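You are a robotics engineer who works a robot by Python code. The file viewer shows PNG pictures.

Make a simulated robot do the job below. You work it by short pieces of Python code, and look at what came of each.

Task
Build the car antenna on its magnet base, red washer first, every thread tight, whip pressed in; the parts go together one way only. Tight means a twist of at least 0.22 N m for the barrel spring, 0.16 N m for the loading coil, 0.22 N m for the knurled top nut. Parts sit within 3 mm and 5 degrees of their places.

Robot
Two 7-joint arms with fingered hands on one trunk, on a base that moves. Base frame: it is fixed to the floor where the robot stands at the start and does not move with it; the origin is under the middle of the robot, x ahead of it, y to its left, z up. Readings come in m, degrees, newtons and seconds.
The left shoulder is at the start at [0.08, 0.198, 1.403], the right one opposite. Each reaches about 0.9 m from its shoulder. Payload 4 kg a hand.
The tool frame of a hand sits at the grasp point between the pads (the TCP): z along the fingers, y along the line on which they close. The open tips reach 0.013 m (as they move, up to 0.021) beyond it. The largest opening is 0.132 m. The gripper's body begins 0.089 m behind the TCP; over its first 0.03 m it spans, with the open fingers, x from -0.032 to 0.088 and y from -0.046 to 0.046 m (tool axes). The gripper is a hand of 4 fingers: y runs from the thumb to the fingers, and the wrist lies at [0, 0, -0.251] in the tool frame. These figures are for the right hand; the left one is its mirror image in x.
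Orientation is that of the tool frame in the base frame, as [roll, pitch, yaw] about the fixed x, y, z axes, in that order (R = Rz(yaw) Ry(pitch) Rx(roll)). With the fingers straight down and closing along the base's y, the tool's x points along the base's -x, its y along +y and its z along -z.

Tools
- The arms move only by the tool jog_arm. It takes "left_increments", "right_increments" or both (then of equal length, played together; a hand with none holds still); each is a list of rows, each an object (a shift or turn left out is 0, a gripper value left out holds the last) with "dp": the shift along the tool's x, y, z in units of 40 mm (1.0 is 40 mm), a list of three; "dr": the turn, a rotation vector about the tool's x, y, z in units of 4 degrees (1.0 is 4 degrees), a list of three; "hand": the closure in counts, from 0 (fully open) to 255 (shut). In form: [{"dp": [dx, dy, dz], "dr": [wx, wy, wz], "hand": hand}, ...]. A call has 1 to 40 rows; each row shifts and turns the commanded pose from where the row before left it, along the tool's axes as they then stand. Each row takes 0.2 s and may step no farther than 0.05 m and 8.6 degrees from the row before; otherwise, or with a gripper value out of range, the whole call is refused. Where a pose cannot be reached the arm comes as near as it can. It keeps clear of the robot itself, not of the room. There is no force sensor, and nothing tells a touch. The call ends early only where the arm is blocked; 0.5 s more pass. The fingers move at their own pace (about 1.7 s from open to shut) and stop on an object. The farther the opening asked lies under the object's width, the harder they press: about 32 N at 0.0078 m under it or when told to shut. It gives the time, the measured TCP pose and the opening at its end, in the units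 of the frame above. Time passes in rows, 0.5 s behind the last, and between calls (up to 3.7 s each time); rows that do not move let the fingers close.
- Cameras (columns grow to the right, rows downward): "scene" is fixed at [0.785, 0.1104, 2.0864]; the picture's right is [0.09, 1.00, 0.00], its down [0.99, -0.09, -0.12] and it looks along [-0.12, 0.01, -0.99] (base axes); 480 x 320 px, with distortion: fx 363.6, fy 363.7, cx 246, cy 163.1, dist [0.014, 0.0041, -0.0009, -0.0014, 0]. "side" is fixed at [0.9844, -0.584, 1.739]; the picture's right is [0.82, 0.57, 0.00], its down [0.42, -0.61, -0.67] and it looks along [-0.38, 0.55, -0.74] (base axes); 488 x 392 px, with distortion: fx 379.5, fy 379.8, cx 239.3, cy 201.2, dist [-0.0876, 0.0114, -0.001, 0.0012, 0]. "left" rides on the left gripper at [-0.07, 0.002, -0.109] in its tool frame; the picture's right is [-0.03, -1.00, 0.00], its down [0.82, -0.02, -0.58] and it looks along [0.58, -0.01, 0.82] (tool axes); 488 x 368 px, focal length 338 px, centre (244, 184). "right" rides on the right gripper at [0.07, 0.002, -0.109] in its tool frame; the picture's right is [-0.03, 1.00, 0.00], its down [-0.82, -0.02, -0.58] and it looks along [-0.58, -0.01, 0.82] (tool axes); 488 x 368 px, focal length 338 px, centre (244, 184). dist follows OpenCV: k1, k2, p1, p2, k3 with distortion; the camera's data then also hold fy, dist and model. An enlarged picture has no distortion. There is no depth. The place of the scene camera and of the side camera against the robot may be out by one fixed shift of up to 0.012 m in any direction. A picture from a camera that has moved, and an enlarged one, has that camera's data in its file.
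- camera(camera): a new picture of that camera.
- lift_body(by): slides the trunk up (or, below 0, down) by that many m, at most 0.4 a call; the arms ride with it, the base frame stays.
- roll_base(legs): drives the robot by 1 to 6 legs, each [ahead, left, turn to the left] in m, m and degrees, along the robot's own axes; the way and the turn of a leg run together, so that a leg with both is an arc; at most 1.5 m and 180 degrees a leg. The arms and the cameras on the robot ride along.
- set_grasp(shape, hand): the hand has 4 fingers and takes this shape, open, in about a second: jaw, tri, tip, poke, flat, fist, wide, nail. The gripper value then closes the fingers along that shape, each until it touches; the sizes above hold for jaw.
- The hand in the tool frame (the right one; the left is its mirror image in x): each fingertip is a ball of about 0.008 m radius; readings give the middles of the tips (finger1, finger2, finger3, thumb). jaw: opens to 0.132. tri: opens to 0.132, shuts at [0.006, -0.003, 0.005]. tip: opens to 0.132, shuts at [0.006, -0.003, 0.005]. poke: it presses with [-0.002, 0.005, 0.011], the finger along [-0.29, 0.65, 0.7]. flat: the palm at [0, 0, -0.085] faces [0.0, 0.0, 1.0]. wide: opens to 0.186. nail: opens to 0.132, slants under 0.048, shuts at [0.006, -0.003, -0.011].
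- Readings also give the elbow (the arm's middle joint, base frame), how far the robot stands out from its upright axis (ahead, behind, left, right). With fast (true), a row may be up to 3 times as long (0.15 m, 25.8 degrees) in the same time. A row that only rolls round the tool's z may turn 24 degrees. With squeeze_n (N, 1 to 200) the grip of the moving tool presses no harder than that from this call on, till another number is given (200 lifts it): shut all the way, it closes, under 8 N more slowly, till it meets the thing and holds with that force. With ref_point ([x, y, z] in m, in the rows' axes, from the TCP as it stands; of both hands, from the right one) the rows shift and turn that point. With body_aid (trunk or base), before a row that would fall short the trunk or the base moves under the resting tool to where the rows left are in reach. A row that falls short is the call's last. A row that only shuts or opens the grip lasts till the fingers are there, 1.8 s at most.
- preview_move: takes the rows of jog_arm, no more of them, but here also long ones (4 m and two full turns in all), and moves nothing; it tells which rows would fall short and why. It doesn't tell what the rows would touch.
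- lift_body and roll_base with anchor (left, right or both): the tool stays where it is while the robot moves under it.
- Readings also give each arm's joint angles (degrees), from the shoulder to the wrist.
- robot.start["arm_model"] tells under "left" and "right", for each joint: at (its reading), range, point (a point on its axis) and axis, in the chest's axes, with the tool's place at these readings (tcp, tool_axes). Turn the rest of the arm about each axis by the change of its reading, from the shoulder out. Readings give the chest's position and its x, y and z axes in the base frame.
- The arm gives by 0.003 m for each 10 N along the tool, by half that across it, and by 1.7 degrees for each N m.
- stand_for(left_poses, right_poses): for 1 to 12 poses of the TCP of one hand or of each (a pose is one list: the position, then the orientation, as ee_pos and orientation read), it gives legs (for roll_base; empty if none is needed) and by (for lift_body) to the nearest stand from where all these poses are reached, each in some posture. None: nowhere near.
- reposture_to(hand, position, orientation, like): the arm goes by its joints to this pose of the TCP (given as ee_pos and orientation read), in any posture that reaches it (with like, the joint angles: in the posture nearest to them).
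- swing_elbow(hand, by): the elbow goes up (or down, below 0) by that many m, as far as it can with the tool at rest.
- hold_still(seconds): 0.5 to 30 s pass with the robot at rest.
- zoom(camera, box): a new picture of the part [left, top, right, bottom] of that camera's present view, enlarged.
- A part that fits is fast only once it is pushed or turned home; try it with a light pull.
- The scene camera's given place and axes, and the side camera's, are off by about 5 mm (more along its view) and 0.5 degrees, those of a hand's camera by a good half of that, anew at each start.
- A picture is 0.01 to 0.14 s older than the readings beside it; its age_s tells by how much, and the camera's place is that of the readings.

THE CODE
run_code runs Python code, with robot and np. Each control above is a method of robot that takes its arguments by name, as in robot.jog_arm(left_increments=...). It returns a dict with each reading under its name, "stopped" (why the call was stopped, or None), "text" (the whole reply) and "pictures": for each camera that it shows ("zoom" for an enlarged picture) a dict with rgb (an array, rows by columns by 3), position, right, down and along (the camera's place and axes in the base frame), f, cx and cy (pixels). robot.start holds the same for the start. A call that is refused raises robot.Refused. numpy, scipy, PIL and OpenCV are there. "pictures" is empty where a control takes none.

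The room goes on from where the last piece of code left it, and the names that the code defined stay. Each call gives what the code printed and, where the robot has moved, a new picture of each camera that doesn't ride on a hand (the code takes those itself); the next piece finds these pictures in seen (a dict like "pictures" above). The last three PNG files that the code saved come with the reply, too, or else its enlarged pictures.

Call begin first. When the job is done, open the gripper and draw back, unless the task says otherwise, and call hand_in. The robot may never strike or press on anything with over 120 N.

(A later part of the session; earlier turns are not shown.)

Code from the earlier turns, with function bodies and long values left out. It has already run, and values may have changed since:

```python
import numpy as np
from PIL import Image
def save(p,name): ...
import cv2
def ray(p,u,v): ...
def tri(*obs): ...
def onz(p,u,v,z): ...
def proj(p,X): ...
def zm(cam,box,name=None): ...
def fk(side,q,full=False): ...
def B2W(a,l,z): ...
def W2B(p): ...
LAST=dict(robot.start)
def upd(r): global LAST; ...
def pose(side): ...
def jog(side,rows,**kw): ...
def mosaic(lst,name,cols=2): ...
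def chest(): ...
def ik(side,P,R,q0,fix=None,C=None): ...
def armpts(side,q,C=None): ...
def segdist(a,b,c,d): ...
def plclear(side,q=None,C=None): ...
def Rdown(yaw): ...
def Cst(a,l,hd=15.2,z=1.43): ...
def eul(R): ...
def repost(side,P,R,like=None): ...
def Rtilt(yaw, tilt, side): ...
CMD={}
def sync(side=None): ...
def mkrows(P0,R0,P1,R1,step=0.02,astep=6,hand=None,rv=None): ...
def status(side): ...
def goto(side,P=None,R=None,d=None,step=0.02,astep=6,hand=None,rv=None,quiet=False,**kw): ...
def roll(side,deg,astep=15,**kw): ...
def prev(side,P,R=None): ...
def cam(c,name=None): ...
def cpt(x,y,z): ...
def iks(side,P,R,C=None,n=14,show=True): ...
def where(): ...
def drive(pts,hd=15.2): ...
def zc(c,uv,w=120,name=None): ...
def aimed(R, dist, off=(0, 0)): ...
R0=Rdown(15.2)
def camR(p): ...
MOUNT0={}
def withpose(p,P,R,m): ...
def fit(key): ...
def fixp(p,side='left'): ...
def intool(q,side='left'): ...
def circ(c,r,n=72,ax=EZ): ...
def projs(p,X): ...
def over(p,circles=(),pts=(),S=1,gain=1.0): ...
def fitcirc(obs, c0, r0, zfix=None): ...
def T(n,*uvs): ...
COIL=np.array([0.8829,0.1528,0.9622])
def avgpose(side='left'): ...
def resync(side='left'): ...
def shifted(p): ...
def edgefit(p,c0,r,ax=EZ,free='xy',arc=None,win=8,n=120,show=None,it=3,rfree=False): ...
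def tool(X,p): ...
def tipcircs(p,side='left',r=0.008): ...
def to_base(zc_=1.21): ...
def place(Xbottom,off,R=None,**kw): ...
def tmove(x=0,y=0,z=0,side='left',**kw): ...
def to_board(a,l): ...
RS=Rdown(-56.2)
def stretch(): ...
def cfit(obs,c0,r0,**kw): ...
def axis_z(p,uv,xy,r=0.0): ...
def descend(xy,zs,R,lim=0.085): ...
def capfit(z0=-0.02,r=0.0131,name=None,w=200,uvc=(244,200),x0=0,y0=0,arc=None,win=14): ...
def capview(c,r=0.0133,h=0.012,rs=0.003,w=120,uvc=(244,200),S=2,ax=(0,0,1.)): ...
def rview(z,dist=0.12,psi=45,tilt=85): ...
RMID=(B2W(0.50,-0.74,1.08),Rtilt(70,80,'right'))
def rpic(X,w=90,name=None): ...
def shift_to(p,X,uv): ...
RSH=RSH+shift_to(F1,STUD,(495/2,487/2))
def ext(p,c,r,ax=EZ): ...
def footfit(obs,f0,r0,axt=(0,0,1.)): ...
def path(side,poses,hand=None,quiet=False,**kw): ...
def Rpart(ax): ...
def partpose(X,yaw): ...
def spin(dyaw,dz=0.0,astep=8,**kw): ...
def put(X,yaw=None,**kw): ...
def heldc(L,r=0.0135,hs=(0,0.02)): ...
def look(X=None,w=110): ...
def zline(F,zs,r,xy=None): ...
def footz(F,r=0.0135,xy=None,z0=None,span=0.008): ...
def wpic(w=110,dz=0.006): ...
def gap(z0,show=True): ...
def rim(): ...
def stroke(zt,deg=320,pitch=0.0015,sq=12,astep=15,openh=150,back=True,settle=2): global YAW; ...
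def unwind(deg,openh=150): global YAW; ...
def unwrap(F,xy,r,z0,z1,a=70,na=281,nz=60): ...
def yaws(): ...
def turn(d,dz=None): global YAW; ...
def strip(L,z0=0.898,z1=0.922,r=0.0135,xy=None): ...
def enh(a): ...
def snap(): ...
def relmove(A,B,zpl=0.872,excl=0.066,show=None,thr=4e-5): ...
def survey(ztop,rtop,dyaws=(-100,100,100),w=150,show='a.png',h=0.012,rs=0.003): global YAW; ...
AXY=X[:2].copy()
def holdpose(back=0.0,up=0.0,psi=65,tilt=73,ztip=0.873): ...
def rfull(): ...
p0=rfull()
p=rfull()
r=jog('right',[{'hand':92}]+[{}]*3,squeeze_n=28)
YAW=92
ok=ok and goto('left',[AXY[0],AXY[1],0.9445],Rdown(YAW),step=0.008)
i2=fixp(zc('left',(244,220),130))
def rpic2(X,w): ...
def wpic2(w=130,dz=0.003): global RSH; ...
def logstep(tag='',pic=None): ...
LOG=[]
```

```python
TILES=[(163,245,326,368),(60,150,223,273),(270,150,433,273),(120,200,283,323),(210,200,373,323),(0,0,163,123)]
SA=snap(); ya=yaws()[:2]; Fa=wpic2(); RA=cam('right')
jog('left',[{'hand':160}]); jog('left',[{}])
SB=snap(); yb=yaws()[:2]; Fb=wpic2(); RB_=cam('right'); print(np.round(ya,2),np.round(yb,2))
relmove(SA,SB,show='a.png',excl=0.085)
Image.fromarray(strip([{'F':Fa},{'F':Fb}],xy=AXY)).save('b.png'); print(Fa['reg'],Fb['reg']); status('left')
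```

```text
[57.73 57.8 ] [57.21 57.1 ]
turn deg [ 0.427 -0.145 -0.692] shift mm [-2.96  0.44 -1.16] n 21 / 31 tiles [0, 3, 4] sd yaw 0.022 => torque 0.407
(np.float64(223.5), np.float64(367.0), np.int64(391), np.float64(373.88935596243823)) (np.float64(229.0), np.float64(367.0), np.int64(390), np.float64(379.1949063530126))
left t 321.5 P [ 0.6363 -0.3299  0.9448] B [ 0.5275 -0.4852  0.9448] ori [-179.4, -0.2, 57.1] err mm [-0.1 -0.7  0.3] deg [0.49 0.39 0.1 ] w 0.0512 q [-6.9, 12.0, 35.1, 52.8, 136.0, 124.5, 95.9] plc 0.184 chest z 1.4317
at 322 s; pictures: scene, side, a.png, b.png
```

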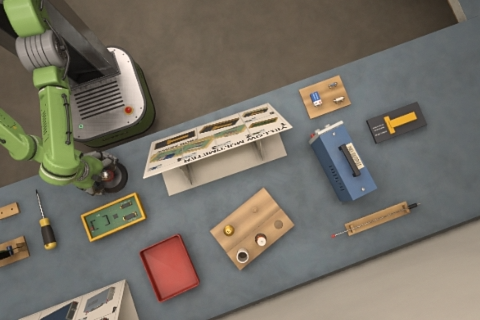

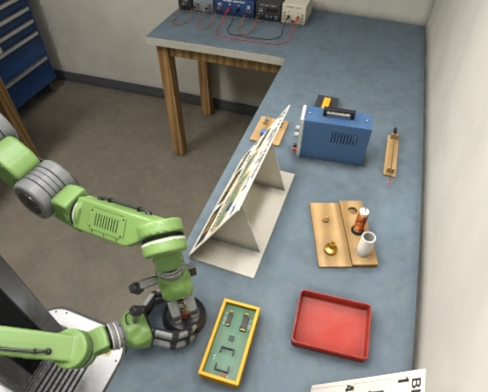

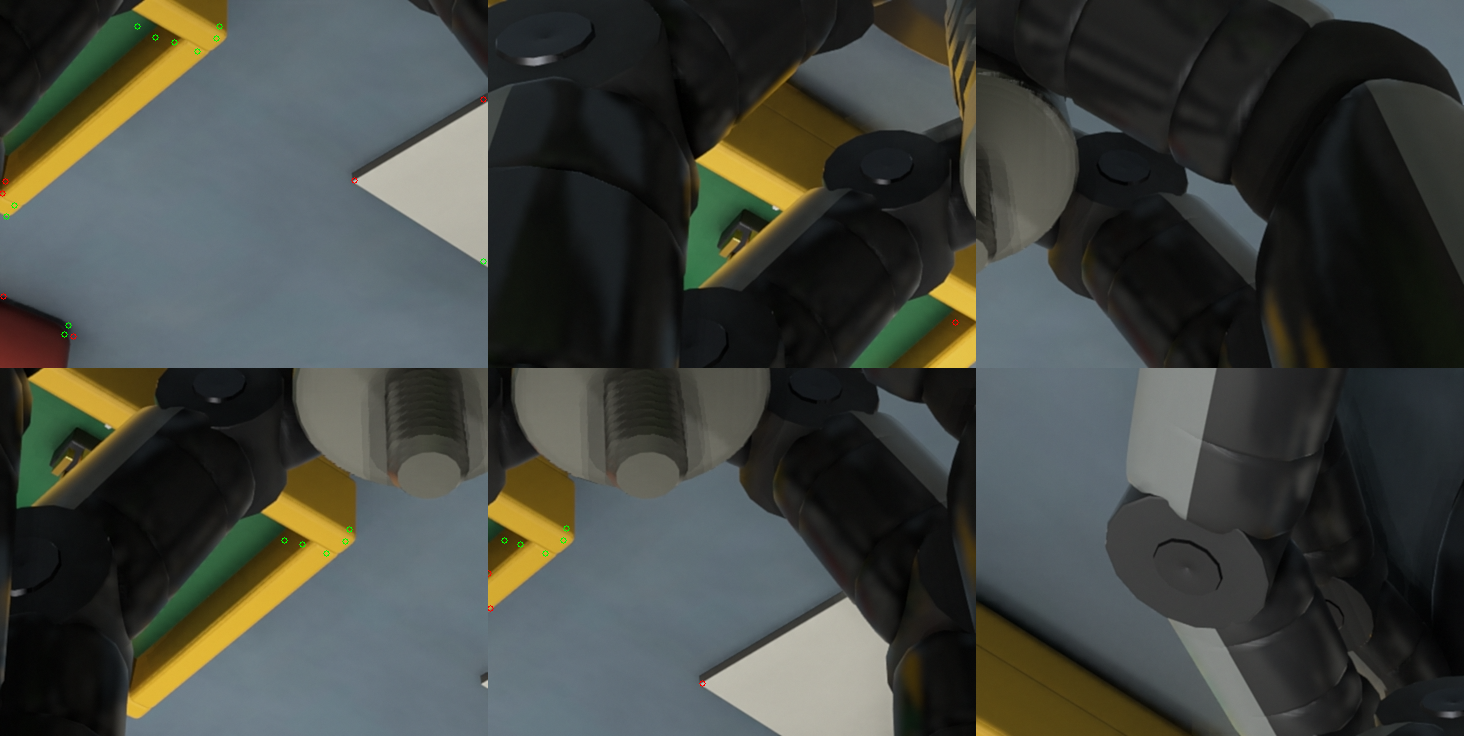

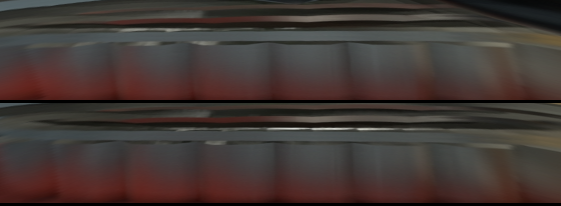

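```python
def right_release():
    sync('right'); jog('right',[{'hand':0}]); 
    ok=goto('right',d=[0,0,0.014],step=0.007,quiet=True)
    ok=ok and goto('right',*holdpose(0.10,0.035),step=0.015)
    return ok
def right_travel():
    sync('right')
    ok=goto('right',*RMID,step=0.025,astep=5,quiet=True)
    ok=ok and goto('right',cpt(0.62,-0.26,1.275),Rtilt(5,72,'right'),step=0.025,astep=5)
    return ok
resync(); goto('left',[AXY[0],AXY[1],1.05],Rdown(YAW),step=0.02)
if right_release():
    goto('left',[AXY[0],AXY[1],1.0],Rdown(YAW),step=0.02,quiet=True)
    V=survey(0.9835,0.003,dyaws=(0,-100),w=100)
    mosaic([over(v,[([AXY[0],AXY[1],0.9837],0.003)],[],1,1.2) for v in V],'a.png',2)
    goto('left',[AXY[0],AXY[1],1.12],R0,step=0.02); YAW=15.2
    right_travel()
```

```text
left t 325.8 P [ 0.6357 -0.3295  1.051 ] B [ 0.5271 -0.4846  1.051 ] ori [179.8, 0.1, 57.1] err mm [-0.3 -0.3  1. ] deg [-0.19 -0.11  0.1 ] w 0.051 q [-6.5, 9.1, 53.2, 50.0, 121.1, 146.7, 80.0] plc 0.212 chest z 1.4317
right t 330.2 P [ 0.5955 -0.4221  0.9266] B [ 0.464  -0.5635  0.9266] ori [-179.1, -72.8, 64.4] err mm [ 2.8  0.  -0.1] deg [-0.07  0.32  0.26] w 0.132 q [-15.1, -26.3, 40.0, 58.7, 95.3, -39.6, 4.3] plc 0.477 chest z 1.4328
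left t 335.8 P [ 0.6356 -0.3275  1.1208] B [ 0.5275 -0.4827  1.1208] ori [179.9, -0.1, 15.1] err mm [-0.4  1.7  0.8] deg [-0.07 -0.12 -0.1 ] w 0.051 q [-6.3, 8.7, 73.1, 33.0, 116.3, 152.4, 33.1] plc 0.256 chest z 1.4328
STOPPED: stopped in row 7 (right hand): the arm was blocked (arm near the robot's body); the commanded pose is now the measured one
time_s: 340.9
left_ee_pos: [0.637, -0.328, 1.1197]
left_orientation: [179.9, 0.0, 15.0]
left_width: 0.051
left_shape: jaw
left_fingertips: [[-0.018, 0.0332, 0.0052], [0.0182, 0.033, 0.0056], [0.0186, -0.033, 0.0051], [-0.0179, -0.0325, 0.0047]]
left_joint angles: [-6.3, 8.9, 75.8, 29.8, 116.6, 152.1, 33.3]
left_elbow: [0.3441, -0.3697, 1.2792]
right_ee_pos: [0.7152, -0.6262, 1.1492]
right_orientation: [-174.9, -77.3, 42.1]
right_width: 0.132
right_shape: jaw
right_fingertips: [[0.0182, 0.0738, 0.0059], [-0.0181, 0.0736, 0.0053], [-0.0185, -0.0743, 0.005], [0.0177, -0.0744, 0.0057]]
right_joint angles: [19.7, -40.8, 65.6, 80.2, 83.8, -69.1, 46.5]
right_elbow: [0.2439, -0.7771, 1.1593]
right joints allow a turn about the tool's z of: [0.0, -230.0]
trunk travel left (down, up): [-0.834, 0.006]
robot x, y, heading: [0.1216, -0.6085, 14.5]
stands out: [0.63, 0.275, 0.275, 0.361]
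chest position: [0.126, -0.6097, 1.4241]
chest axes: [[0.968, 0.2511, -0.0024], [-0.2511, 0.968, 0.0004], [0.0024, 0.0002, 1.0]]
stopped in row 7 (right hand): the arm was blocked (arm near the robot's body); the commanded pose is now the measured one
right t 340.9 P [ 0.7152 -0.6262  1.1492] B [ 0.526  -0.7918  1.1492] ori [-174.9, -77.3, 42.1] err mm [0. 0. 0.] deg [0. 0. 0.] w 0.132 q [19.7, -40.8, 65.6, 80.2, 83.8, -69.1, 46.5] plc 0.614 chest z 1.4241
at 341 s; pictures: scene, side, a.png
```

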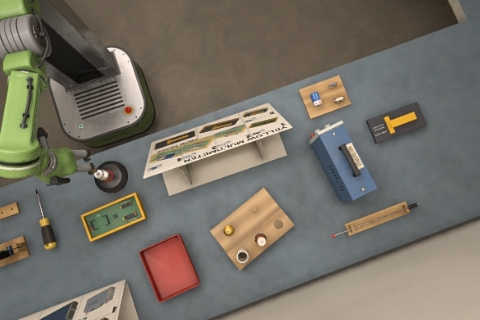

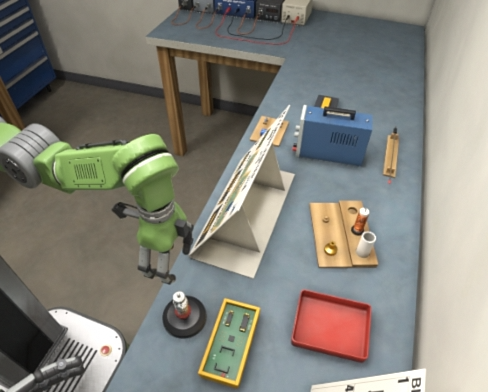

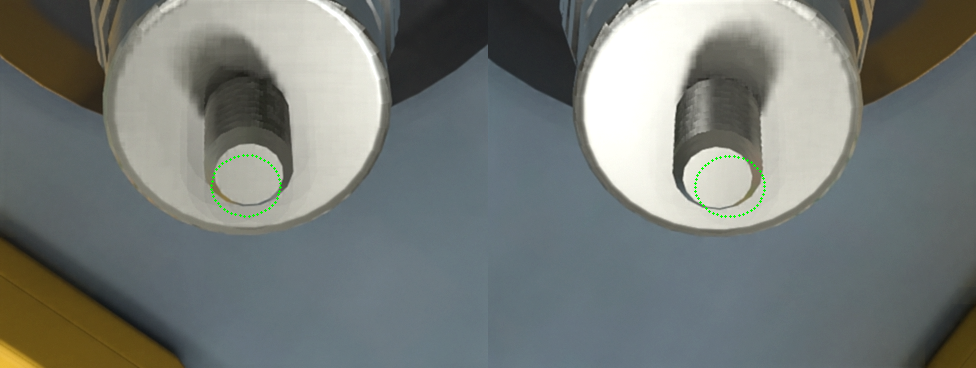

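```python
X,res=tri((V[0],249,175),(V[1],718-488,178)); print('spring stud top',X,res); STUD2=X.copy(); AXY=X[:2].copy()
def right_travel():
    Pr=cpt(0.63,-0.25,1.275); Rr=Rtilt(5,72,'right')
    q,e=ik('right',Pr,Rr,[3,-15,40,110,10,-75,100],[(1,-12,0.01)]); print(np.round(q),e)
    repost('right',Pr,Rr,q); sync('right'); status('right')
    up=1.433-LAST['chest position'][2]
    if up>0.006: upd(robot.lift_body(by=float(up),anchor='both'))
    resync(); sync('right')
right_travel()
print(W2B(COIL))
if to_board(0.275,-0.42):
    ok=goto('left',[COIL[0],COIL[1],1.2],RS,step=0.03)
    ok=ok and goto('left',[COIL[0],COIL[1],1.01],RS,step=0.03)
    pA=fixp(zc('left',proj(fixp(cam('left')),COIL-[0,0,0.015]),160))
    roll('left',-100); pB=fixp(zc('left',proj(fixp(cam('left')),COIL-[0,0,0.015]),160)); roll('left',100)
    cs=[(COIL,0.0135),(COIL+[0,0,0.0127],0.0022)]
    mosaic([over(pA,cs,[],2,1.1),over(pB,cs,[],2,1.1)],'a.png'); status('right')
```

```text
spring stud top [ 0.6352 -0.3297  0.983 ] [0.0002 0.0002]
[  2. -12.  47. 104.  15. -80. 118.] 5.924428073385229e-13
right t 343.5 P [ 0.7986 -0.693   1.2745] B [ 0.589  -0.8781  1.2745] ori [-179.9, -72.0, 5.0] err mm [0. 0. 0.] deg [0. 0. 0.] w 0.132 q [2.7, -29.6, 77.4, 84.4, 12.2, -71.0, 115.4] plc 0.597 chest z 1.4074
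[ 0.8921 -0.084   0.9622]
at [ 0.277 -0.419 14.625] [0.3744, -0.3341, 14.3] t 349.9
left t 353.5 P [0.8833 0.1509 1.2033] B [ 0.892  -0.086   1.2033] ori [179.8, -0.2, -56.1] err mm [ 0.4 -1.9  3.3] deg [-0.28  0.05  0.1 ] w 0.051 q [14.9, 39.2, 67.4, 6.7, 118.9, 149.4, -56.8] plc 0.22 chest z 1.4146
left t 355.4 P [0.8818 0.1506 1.0136] B [ 0.8904 -0.0859  1.0136] ori [179.7, -0.1, -56.0] err mm [-1.1 -2.2  3.6] deg [-0.25  0.19  0.2 ] w 0.051 q [15.0, 26.3, 44.8, 28.9, 136.6, 124.5, -39.2] plc 0.122 chest z 1.4208
left t 357.3 P [0.8814 0.1514 1.0135] B [ 0.8903 -0.085   1.0135] ori [179.9, -0.1, 43.9] err mm [-1.5 -1.4  3.5] deg [-0.   -0.14  0.1 ] w 0.051 q [14.9, 29.6, 30.6, 44.6, 131.8, 131.9, 56.2] plc 0.099 chest z 1.4208
left t 359.0 P [0.8831 0.1509 1.0129] B [ 0.8918 -0.0859  1.0129] ori [179.8, 0.0, -56.5] err mm [ 0.2 -1.9  2.9] deg [-0.11  0.17 -0.3 ] w 0.051 q [14.9, 27.1, 42.0, 31.5, 135.9, 125.6, -40.2] plc 0.118 chest z 1.4208
right t 359.0 P [ 1.0488 -0.4158  1.2736] B [ 0.9031 -0.6762  1.2736] ori [-179.9, -71.9, 5.2] err mm [-0.9 -0.9 -0.4] deg [ 0.03  0.   -0.  ] w 0.132 q [2.7, -34.0, 80.9, 81.3, 10.4, -66.3, 114.4] plc 0.336 chest z 1.4208
at 359 s; pictures: scene, side, a.png
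```

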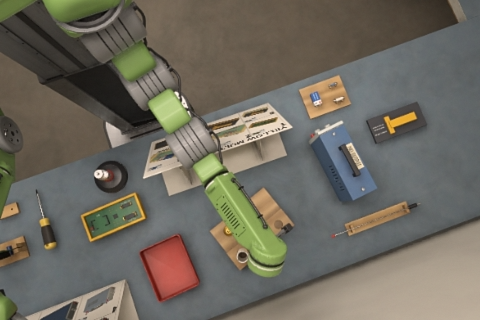

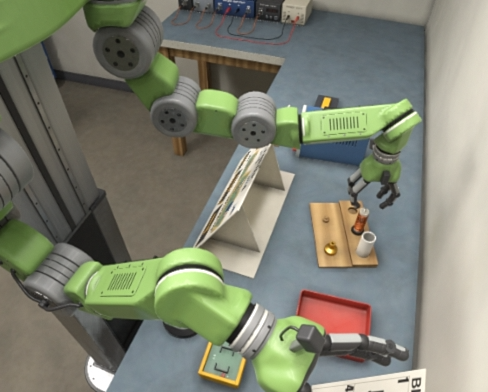

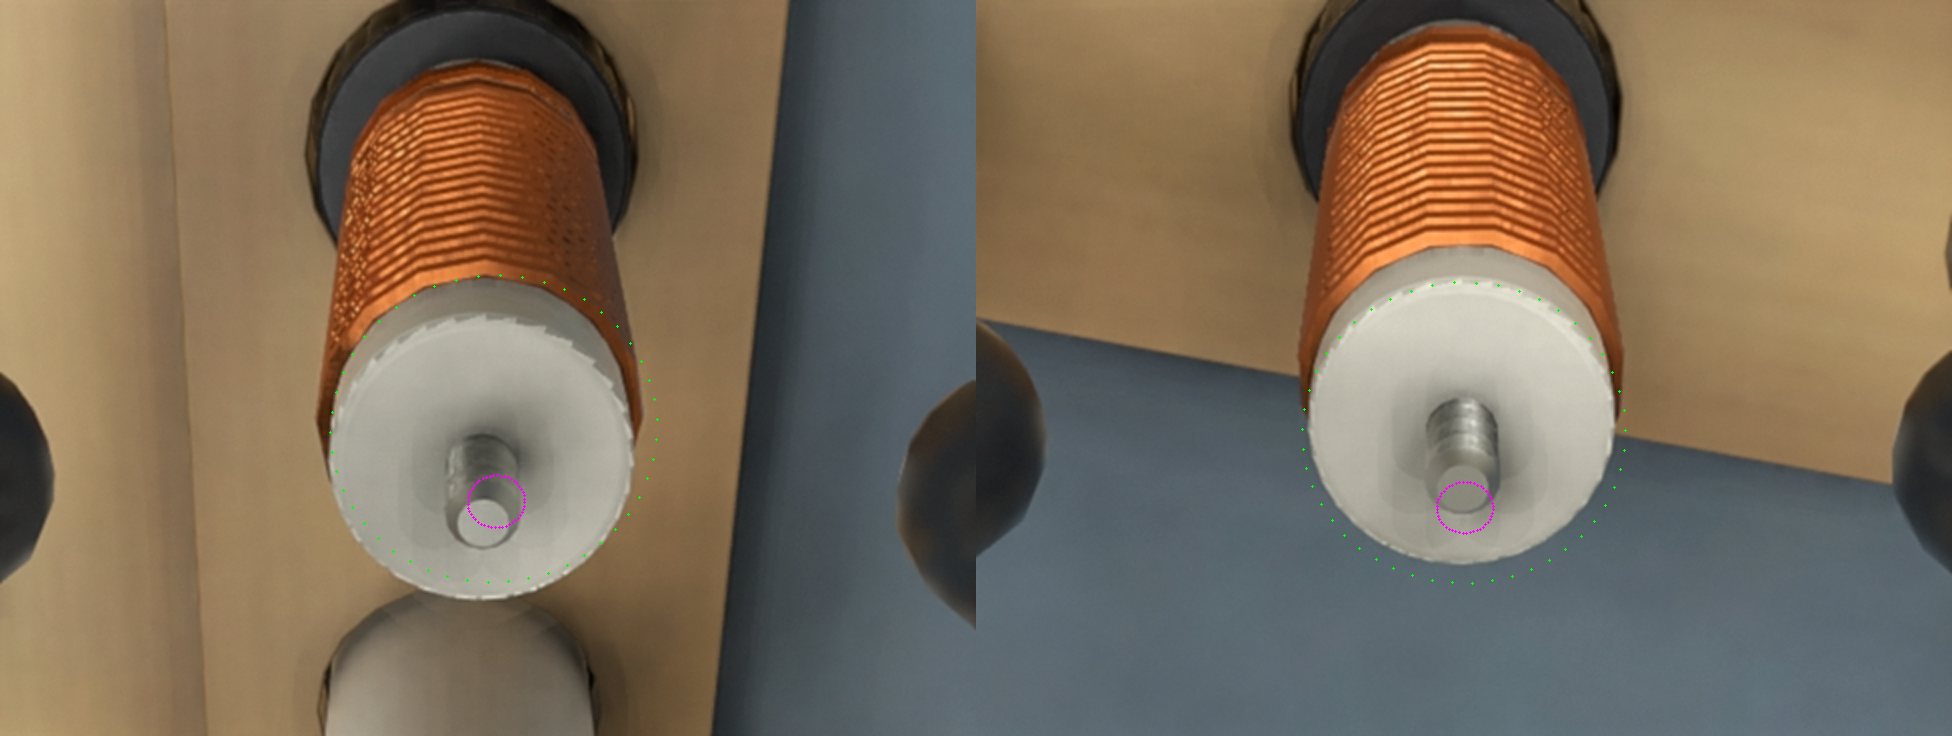

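```python
Xs,res=tri((pA,483/2,523/2),(pB,(1463-976)/2,488/2)); print('stud top',Xs,res)
fc=fitcirc([(pA,[(330/2,460/2),(634/2,460/2),(482/2,600/2)]),(pB,[((1309-976)/2,425/2),((1615-976)/2,425/2),((1462-976)/2,564/2)])],COIL,0.0125); print(fc)
xy=Xs[:2]
print('winding top',axis_z(pA,(482/2,276/2),xy,0.0135),axis_z(pB,((1462-976)/2,245/2),xy,0.0135))
print('flange',fitcirc([(pA,[(318/2,155/2),(626/2,160/2),(472/2,10/2)]),(pB,[((1303-976)/2,110/2),((1608-976)/2,115/2)])],[xy[0],xy[1],0.882],0.0175))
print('winding r',np.linalg.norm(onz(pA,317/2,420/2,0.955)-onz(pA,643/2,420/2,0.955))/2)
COIL=fc[0][:3].copy()
resync(); stretch(); descend(COIL,[0.985,0.96,0.94],RS)
p=fixp(zc('left',(244,200),240))
c,r_,e,n=edgefit(p,COIL,fc[0][3],arc=(-20,200),win=16,rfree=True); print(c,r_,e,n,tool(c,p)*1000, tool(COIL,p)*1000)
Image.fromarray(over(p,[(c,r_),(c+[0,0,0.012],0.002)]+tipcircs(p),[c],2,1.3)).save('a.png')
```

```text
stud top [0.8822 0.1512 0.9759] [0.0007 0.0007]
(array([0.8823, 0.1514, 0.9648, 0.0125]), array([-0.43,  0.38,  0.67, -0.37,  0.46, -0.7 ]))
winding top 0.9601481868689503 0.9583540520604592
flange (array([0.8822, 0.1516, 0.8881, 0.0174]), array([-0.08, -0.04, -0.02,  0.05,  0.08]))
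winding r 0.014043480535976254
left t 360.6 P [0.8833 0.151  1.0132] B [ 0.892  -0.0859  1.0132] ori [179.9, -0.1, -56.2] err mm [0.2 0.9 1. ] deg [-0.07 -0.16  0.35] w 0.051 q [14.9, 26.3, 53.9, 12.1, 143.1, 112.9, -32.7] plc 0.153 chest z 1.4335
left t 363.4 P [0.8824 0.1514 0.9401] B [ 0.8912 -0.0853  0.9401] ori [-179.8, 0.1, -55.6] err mm [0.1 0.  0.1] deg [ 0.19 -0.11  0.6 ] w 0.051 q [14.9, 28.5, 40.4, 16.5, 148.0, 102.6, -27.2] plc 0.112 chest z 1.4296
[0.8817 0.1519 0.9648] 0.012410045252569508 0.31181529120156837 78 [ -0.6116  -0.7605 -23.9203] [  0.1214  -0.9435 -23.9213]
at 363 s; pictures: scene, side, a.png
```

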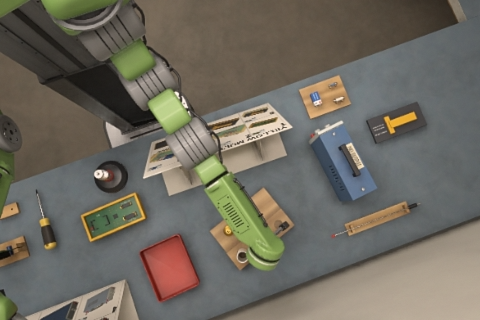

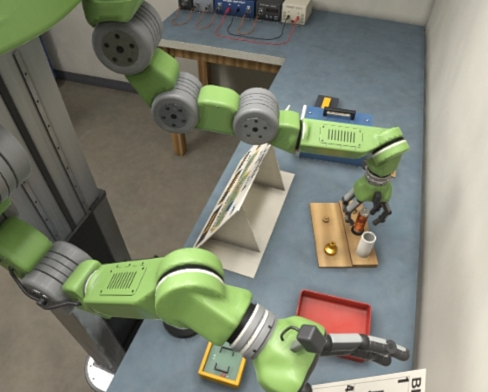

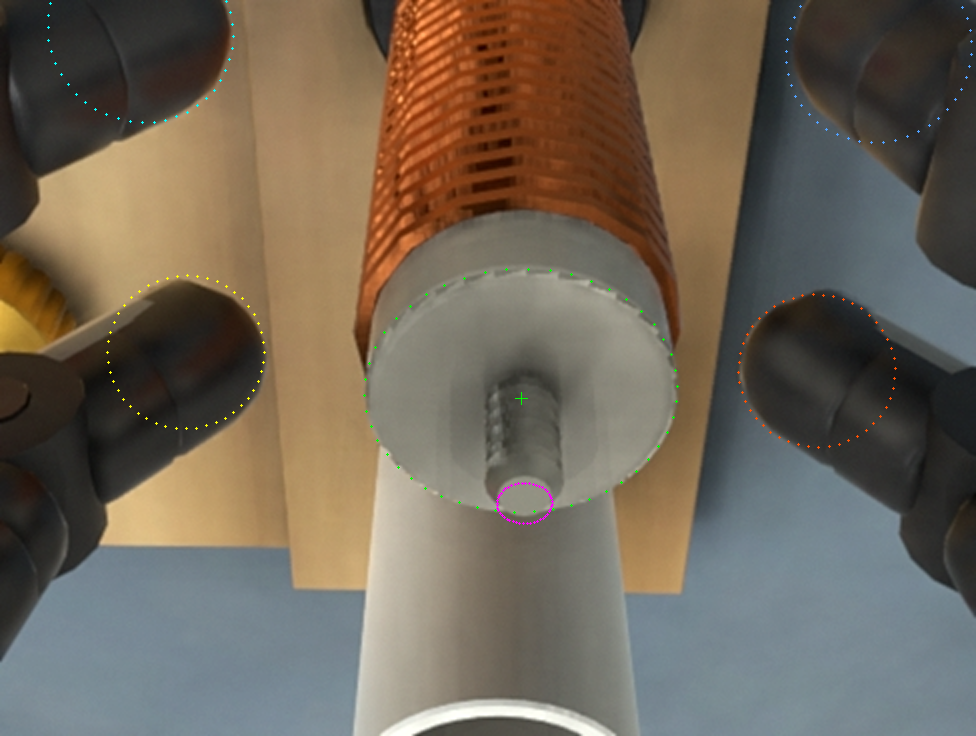

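```python
descend(COIL+(CMD['left'][1]@np.array([-0.0003,-0.0004,0])),[0.926],RS)
dn=LAST['chest position'][2]-1.415
if dn>0: upd(robot.lift_body(by=float(-dn),anchor='both'))
status('left')
def capmeas(r,h,z0,name=None,w=200,uvc=(244,250),win=16):
    p=intool(zc('left',uvc,w)); c,r_,e,n=edgefit(p,[0,0,z0],r,arc=(-20,200),win=win,rfree=True); print('cap',np.round(c*1000,2),round(r_*1000,2),round(e,2),n)
    return c,over(p,[(c,r_),(c+[0,0,-h],0.002)],[c],1,1.3)
c,i0=capmeas(0.0125,0.0112,avgpose()[0][2]-COIL[2])
mosaic([i0,cam('left')['rgb']],'a.png')
```

```text
left t 364.2 P [0.8808 0.1532 0.9276] B [ 0.8902 -0.0831  0.9276] ori [-179.8, 0.1, -55.6] err mm [-1.6  1.3  1.6] deg [ 0.19 -0.11  0.6 ] w 0.051 q [15.0, 30.0, 36.9, 16.5, 149.2, 100.0, -26.1] plc 0.108 chest z 1.4296
left t 365.1 P [0.8808 0.153  0.9275] B [ 0.8901 -0.0833  0.9275] ori [-179.7, 0.1, -55.6] err mm [-1.6  1.1  1.5] deg [ 0.25 -0.19  0.6 ] w 0.051 q [15.0, 28.8, 38.3, 18.9, 147.7, 103.3, -27.6] plc 0.098 chest z 1.4184
cap [ -0.16  -0.25 -37.32] 12.28 0.49 79
at 365 s; pictures: scene, side, a.png
```

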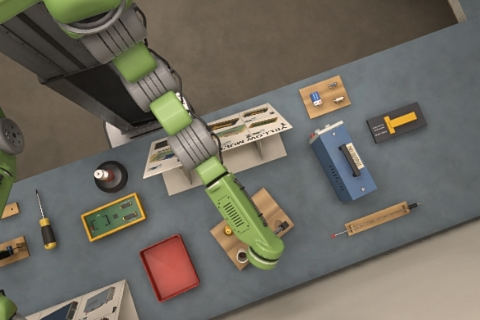

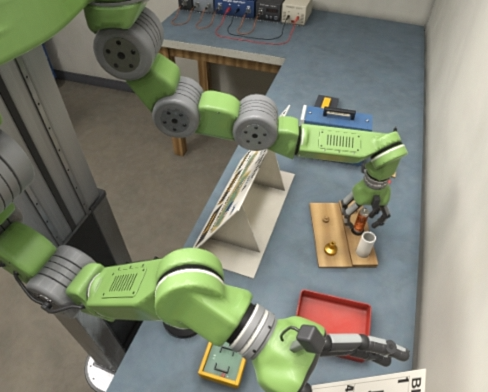

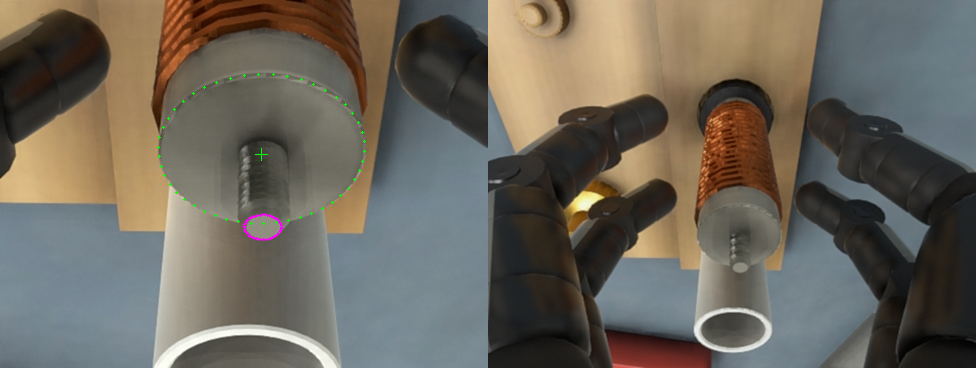

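```python
r=jog('left',[{'hand':255}]+[{}]*3,squeeze_n=10); print(r['left_width'],r['left_fingertips'])
c,i0=capmeas(0.0125,0.0112,-0.0365); j0=cam('left')['rgb']
upd(robot.lift_body(by=0.015)); resync(); sync('right'); status('left'); print(LAST['left_fingertips'])
c,i1=capmeas(0.0125,0.0112,-0.0365); j1=cam('left')['rgb']
mosaic([i0,j0,i1,j1,zm('side',[335,185,395,245])['rgb']],'a.png',2)
```

```text
0.0035 [[-0.018, 0.0038, 0.0041], [0.0186, 0.0041, 0.004], [0.0181, -0.0107, 0.0037], [-0.0186, -0.0089, 0.0055]]
cap [  1.97   0.03 -36.5 ] 10.61 2.05 79
left t 369.0 P [0.8819 0.1522 0.9416] B [ 0.891  -0.0843  0.9416] ori [-179.7, 0.1, -55.6] err mm [-0.1  0.7 -0.4] deg [0.   0.   0.04] w 0.0021 q [15.0, 28.4, 39.3, 18.7, 147.4, 103.9, -27.9] plc 0.109 chest z 1.4282
[[-0.018, 0.0038, 0.0041], [0.0186, 0.0041, 0.004], [0.0181, -0.0107, 0.0037], [-0.0186, -0.0089, 0.0055]]
cap [  0.91  -0.4  -36.5 ] 11.57 3.43 79
at 369 s; pictures: scene, side, a.png
```

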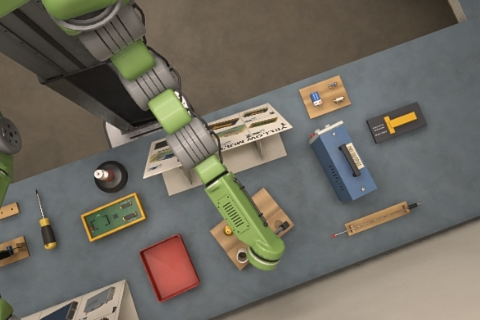

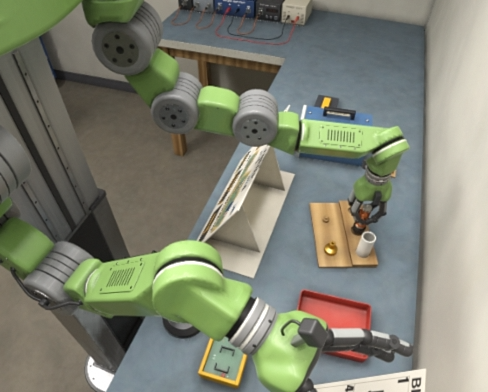

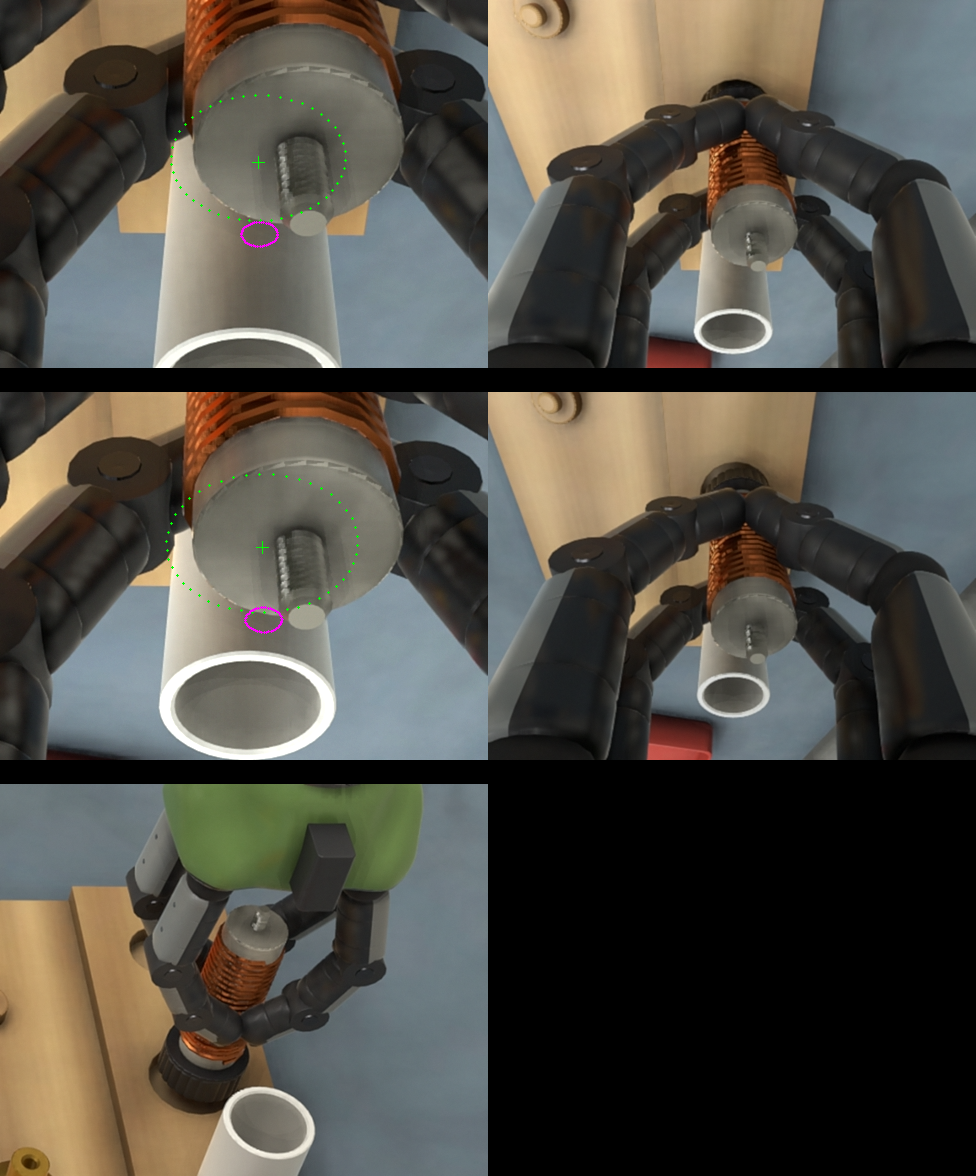

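```python
def capz(): return zc('left',(256,245),140)
def shiftpx(a,b):
    ga,gb=[cv2.GaussianBlur(cv2.cvtColor(x['rgb'],cv2.COLOR_RGB2GRAY),(0,0),1.5).astype(np.float32) for x in(a,b)]
    e=[np.hypot(cv2.Sobel(g,cv2.CV_32F,1,0),cv2.Sobel(g,cv2.CV_32F,0,1)) for g in(ga,gb)]
    t=e[0][60:300,130:400]; m=cv2.matchTemplate(e[1],t,cv2.TM_CCOEFF_NORMED); _,mx,_,loc=cv2.minMaxLoc(m); return loc[0]-130,loc[1]-60,round(mx,2)
k0=capz()
goto('left',d=[0,0,0.02],step=0.007); k1=capz(); print(shiftpx(k0,k1))
goto('left',d=[0,0,0.07],step=0.015); k2=capz(); print(shiftpx(k0,k2))
mosaic([k0['rgb'],k1['rgb'],k2['rgb']],'a.png',3)
```

```text
left t 370.1 P [0.8815 0.1515 0.9637] B [ 0.8904 -0.0849  0.9637] ori [-179.7, 0.1, -55.6] err mm [-0.5  0.   1.7] deg [0.   0.   0.04] w 0.0027 q [15.0, 27.0, 43.3, 18.9, 145.6, 107.7, -29.7] plc 0.117 chest z 1.4283
(-1, 1, 0.53)
left t 371.5 P [0.8812 0.1525 1.0319] B [ 0.8904 -0.0839  1.0319] ori [-179.7, 0.1, -55.6] err mm [-0.8  1.  -0.1] deg [0.   0.   0.04] w 0.0029 q [15.0, 25.2, 54.6, 17.6, 139.3, 119.7, -36.0] plc 0.151 chest z 1.4283
(0, 1, 0.62)
at 371 s; pictures: scene, side, a.png
```

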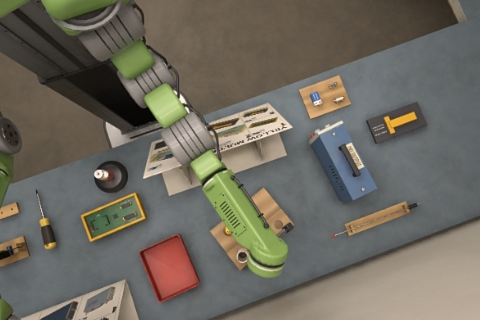

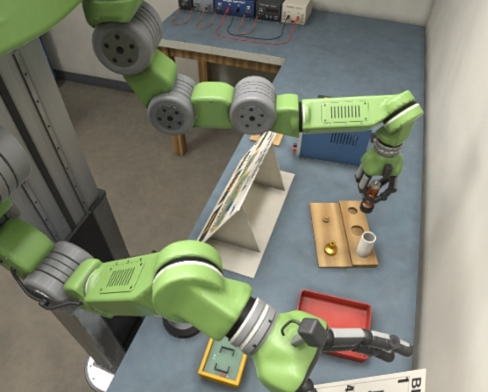

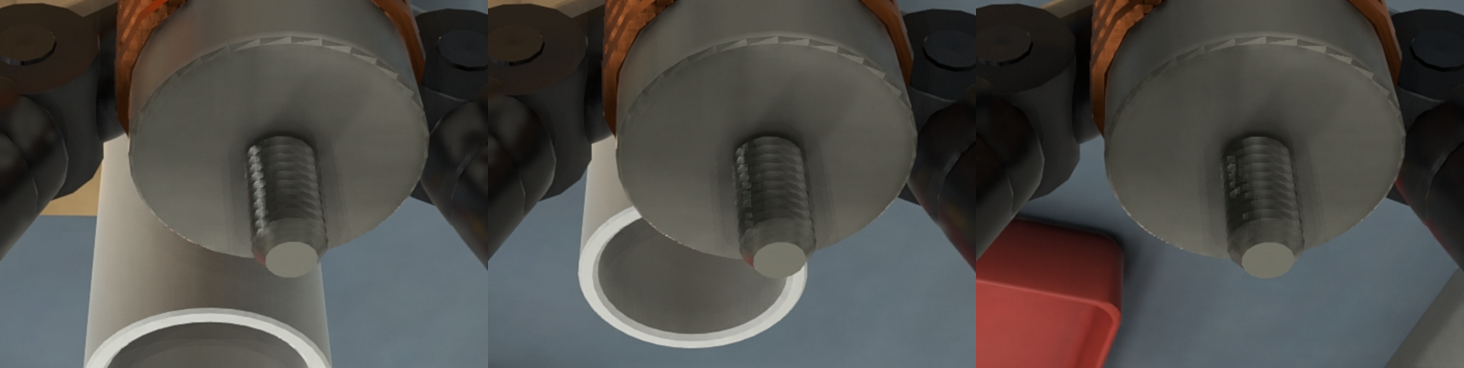

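```python
def rview2(z,dist=0.12,psi=80,tilt=88):
    return np.array([AXY[0]-dist*np.cos(np.radians(psi)),AXY[1]-dist*np.sin(np.radians(psi)),z]),Rtilt(psi,tilt,'right')
def right_view(z,dist=0.125):
    sync('right')
    Pm,Rm=B2W(0.53,-0.76,1.13),Rtilt(70,80,'right')
    q,e=ik('right',Pm,Rm,[20,-20,50,70,105,-90,32],[(1,-15,0.01)]); print(np.round(q),e)
    repost('right',Pm,Rm,q); sync('right')
    up=1.433-LAST['chest position'][2]
    if up>0.006: upd(robot.lift_body(by=float(up),anchor='both')); sync('right')
    ok=goto('right',*rview2(z+0.01,dist+0.04),step=0.02,astep=5,quiet=True)
    ok=ok and goto('right',*rview2(z,dist),step=0.015)
    resync(); return ok
if to_base(1.22):
    goto('left',[AXY[0],AXY[1],1.16],R0); goto('left',[AXY[0],AXY[1],1.075],R0,step=0.02)
    k3=capz(); print(shiftpx(k0,k3))
    right_view(1.005)
    mosaic([k3['rgb'],cam('left')['rgb'],cam('right')['rgb']],'a.png',3)
```

```text
left t 376.9 P [ 0.9349 -0.0477  1.2213] B [ 0.8897 -0.2912  1.2213] ori [179.9, 0.0, 14.9] err mm [-1.9  3.1  1.3] deg [-0.1  -0.03 -0.3 ] w 0.0031 q [-6.8, 33.8, 68.2, 15.7, 107.9, 161.8, 24.9] plc 0.225 chest z 1.4329
at [-0.041 -0.619 14.62 ] [0.1212, -0.6102, 14.6] t 381.0
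Traceback (most recent call last):
  File "code88", line 14, in <module>
    if to_base(1.22):
       ~~~~~~~^^^^^^
  File "code37", line 6, in to_base
    if ok: resync(); resync('right') if 'right' in MOUNT0 else None
                     ~~~~~~^^^^^^^^^
  File "code29", line 8, in resync
    def resync(side='left'): CMD[side]=avgpose(side)
                                       ~~~~~~~^^^^^^
  File "code29", line 6, in avgpose
    p=cam(side); m=MOUNT0[side]; R=camR(p)@m[1].T; Pp=p['position']-R@m[0]; P,Rt=pose(side)
                                           ^^^^^^
AttributeError: 'NoneType' object has no attribute 'T'
at 381 s; pictures: scene, side
```

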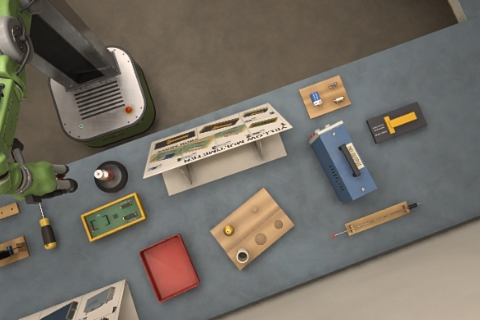

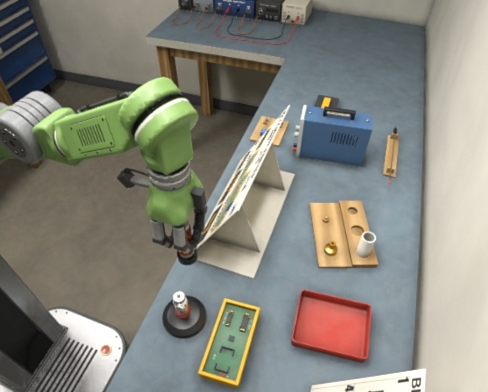

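```python
del MOUNT0['right']
resync(); right_view(1.005)
goto('left',[AXY[0],AXY[1],1.16],R0); goto('left',[AXY[0],AXY[1],1.075],R0,step=0.02)
k3=capz(); print(shiftpx(k0,k3))
mosaic([k3['rgb'],cam('left')['rgb'],cam('right')['rgb']],'a.png',3)
```

```text
[ 22. -15.  46.  70. 106. -95.  43.] 6.710197602376583e-13
right t 388.0 P [ 0.6123 -0.4533  1.0055] B [ 0.472  -0.598   1.0055] ori [-173.2, -87.7, 73.4] err mm [-1.2 -0.5  0.5] deg [-0.23  0.32  0.2 ] w 0.132 q [1.1, -19.3, 41.1, 53.8, 116.2, -79.0, 7.9] plc 0.502 chest z 1.4281
left t 389.7 P [ 0.6341 -0.3295  1.1585] B [ 0.5255 -0.4842  1.1585] ori [179.9, 0.0, 14.9] err mm [-1.1  0.2 -1.5] deg [-0.1  -0.03 -0.3 ] w 0.0031 q [-6.8, 10.1, 83.4, 22.1, 113.9, 155.2, 30.9] plc 0.286 chest z 1.431
left t 391.1 P [ 0.6336 -0.3291  1.0754] B [ 0.5251 -0.4837  1.0754] ori [179.9, 0.1, 14.9] err mm [-1.6  0.6  0.4] deg [-0.12  0.07 -0.3 ] w 0.0031 q [-6.8, 4.7, 72.1, 32.1, 126.2, 139.9, 43.2] plc 0.226 chest z 1.4315
(1, 1, 0.31)
at 391 s; pictures: scene, side, a.png
```

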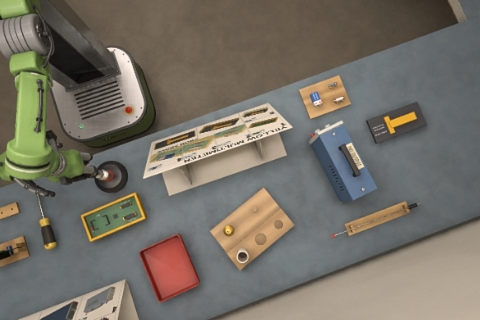

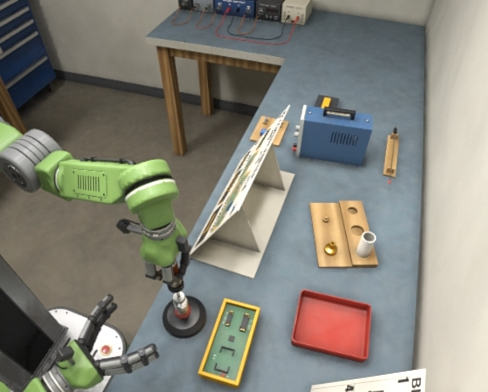

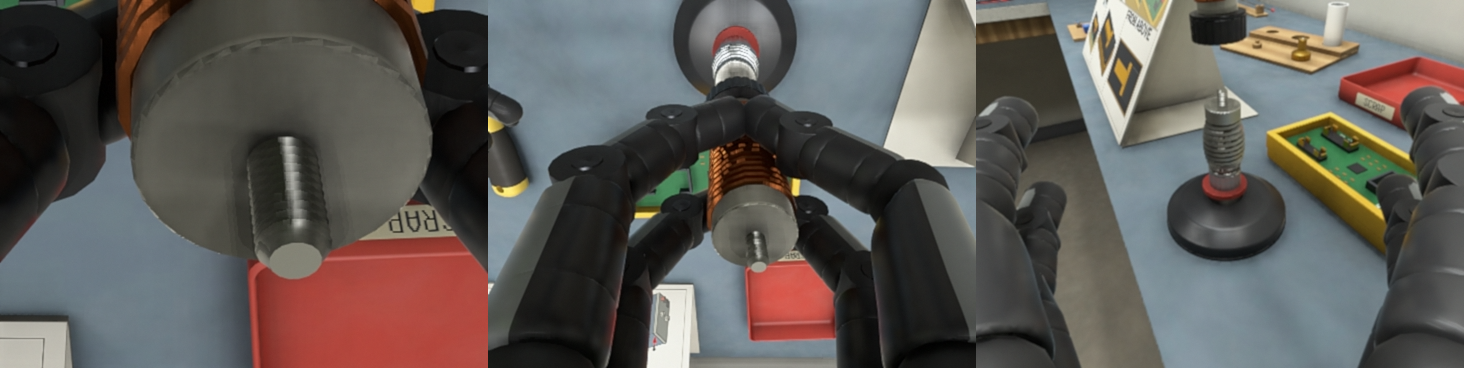

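```python
goto('right',*rview2(0.975,0.125,80,97),step=0.01,astep=3)
RSH=np.zeros(3)
resync(); YAW=35; goto('left',[AXY[0],AXY[1],1.056],Rdown(YAW),quiet=True)
F1=rpic(STUD2+[0,0,0.015],130); L1=avgpose()
roll('left',-90); YAW+=90
F2=rpic(STUD2+[0,0,0.015],130); L2=avgpose()
cs=[(STUD2,0.003),(STUD2-[0,0,0.012],0.0133)]
mosaic([over(F1,cs,[],2,1.3),over(F2,cs,[],2,1.3)],'a.png')
q=intool(capz()); Image.fromarray(over(q,[],[],2,1.3)).save('b.png')
```

```text
right t 392.2 P [ 0.6132 -0.4531  0.9741] B [ 0.473  -0.598   0.9741] ori [-1.9, -83.3, -97.7] err mm [-0.3 -0.3 -0.9] deg [-0.26  0.27  0.41] w 0.132 q [0.9, -5.7, 26.5, 41.0, 132.9, -86.7, -6.9] plc 0.516 chest z 1.4316
left t 395.5 P [ 0.6367 -0.3303  1.0545] B [ 0.5278 -0.4857  1.0545] ori [179.9, -0.1, 125.3] err mm [ 1.5 -0.6 -1.5] deg [ 0.14 -0.02  0.3 ] w 0.0031 q [-6.9, 11.0, 48.8, 54.7, 116.7, 151.7, 144.3] plc 0.215 chest z 1.4315
at 396 s; pictures: scene, side, a.png, b.png
```

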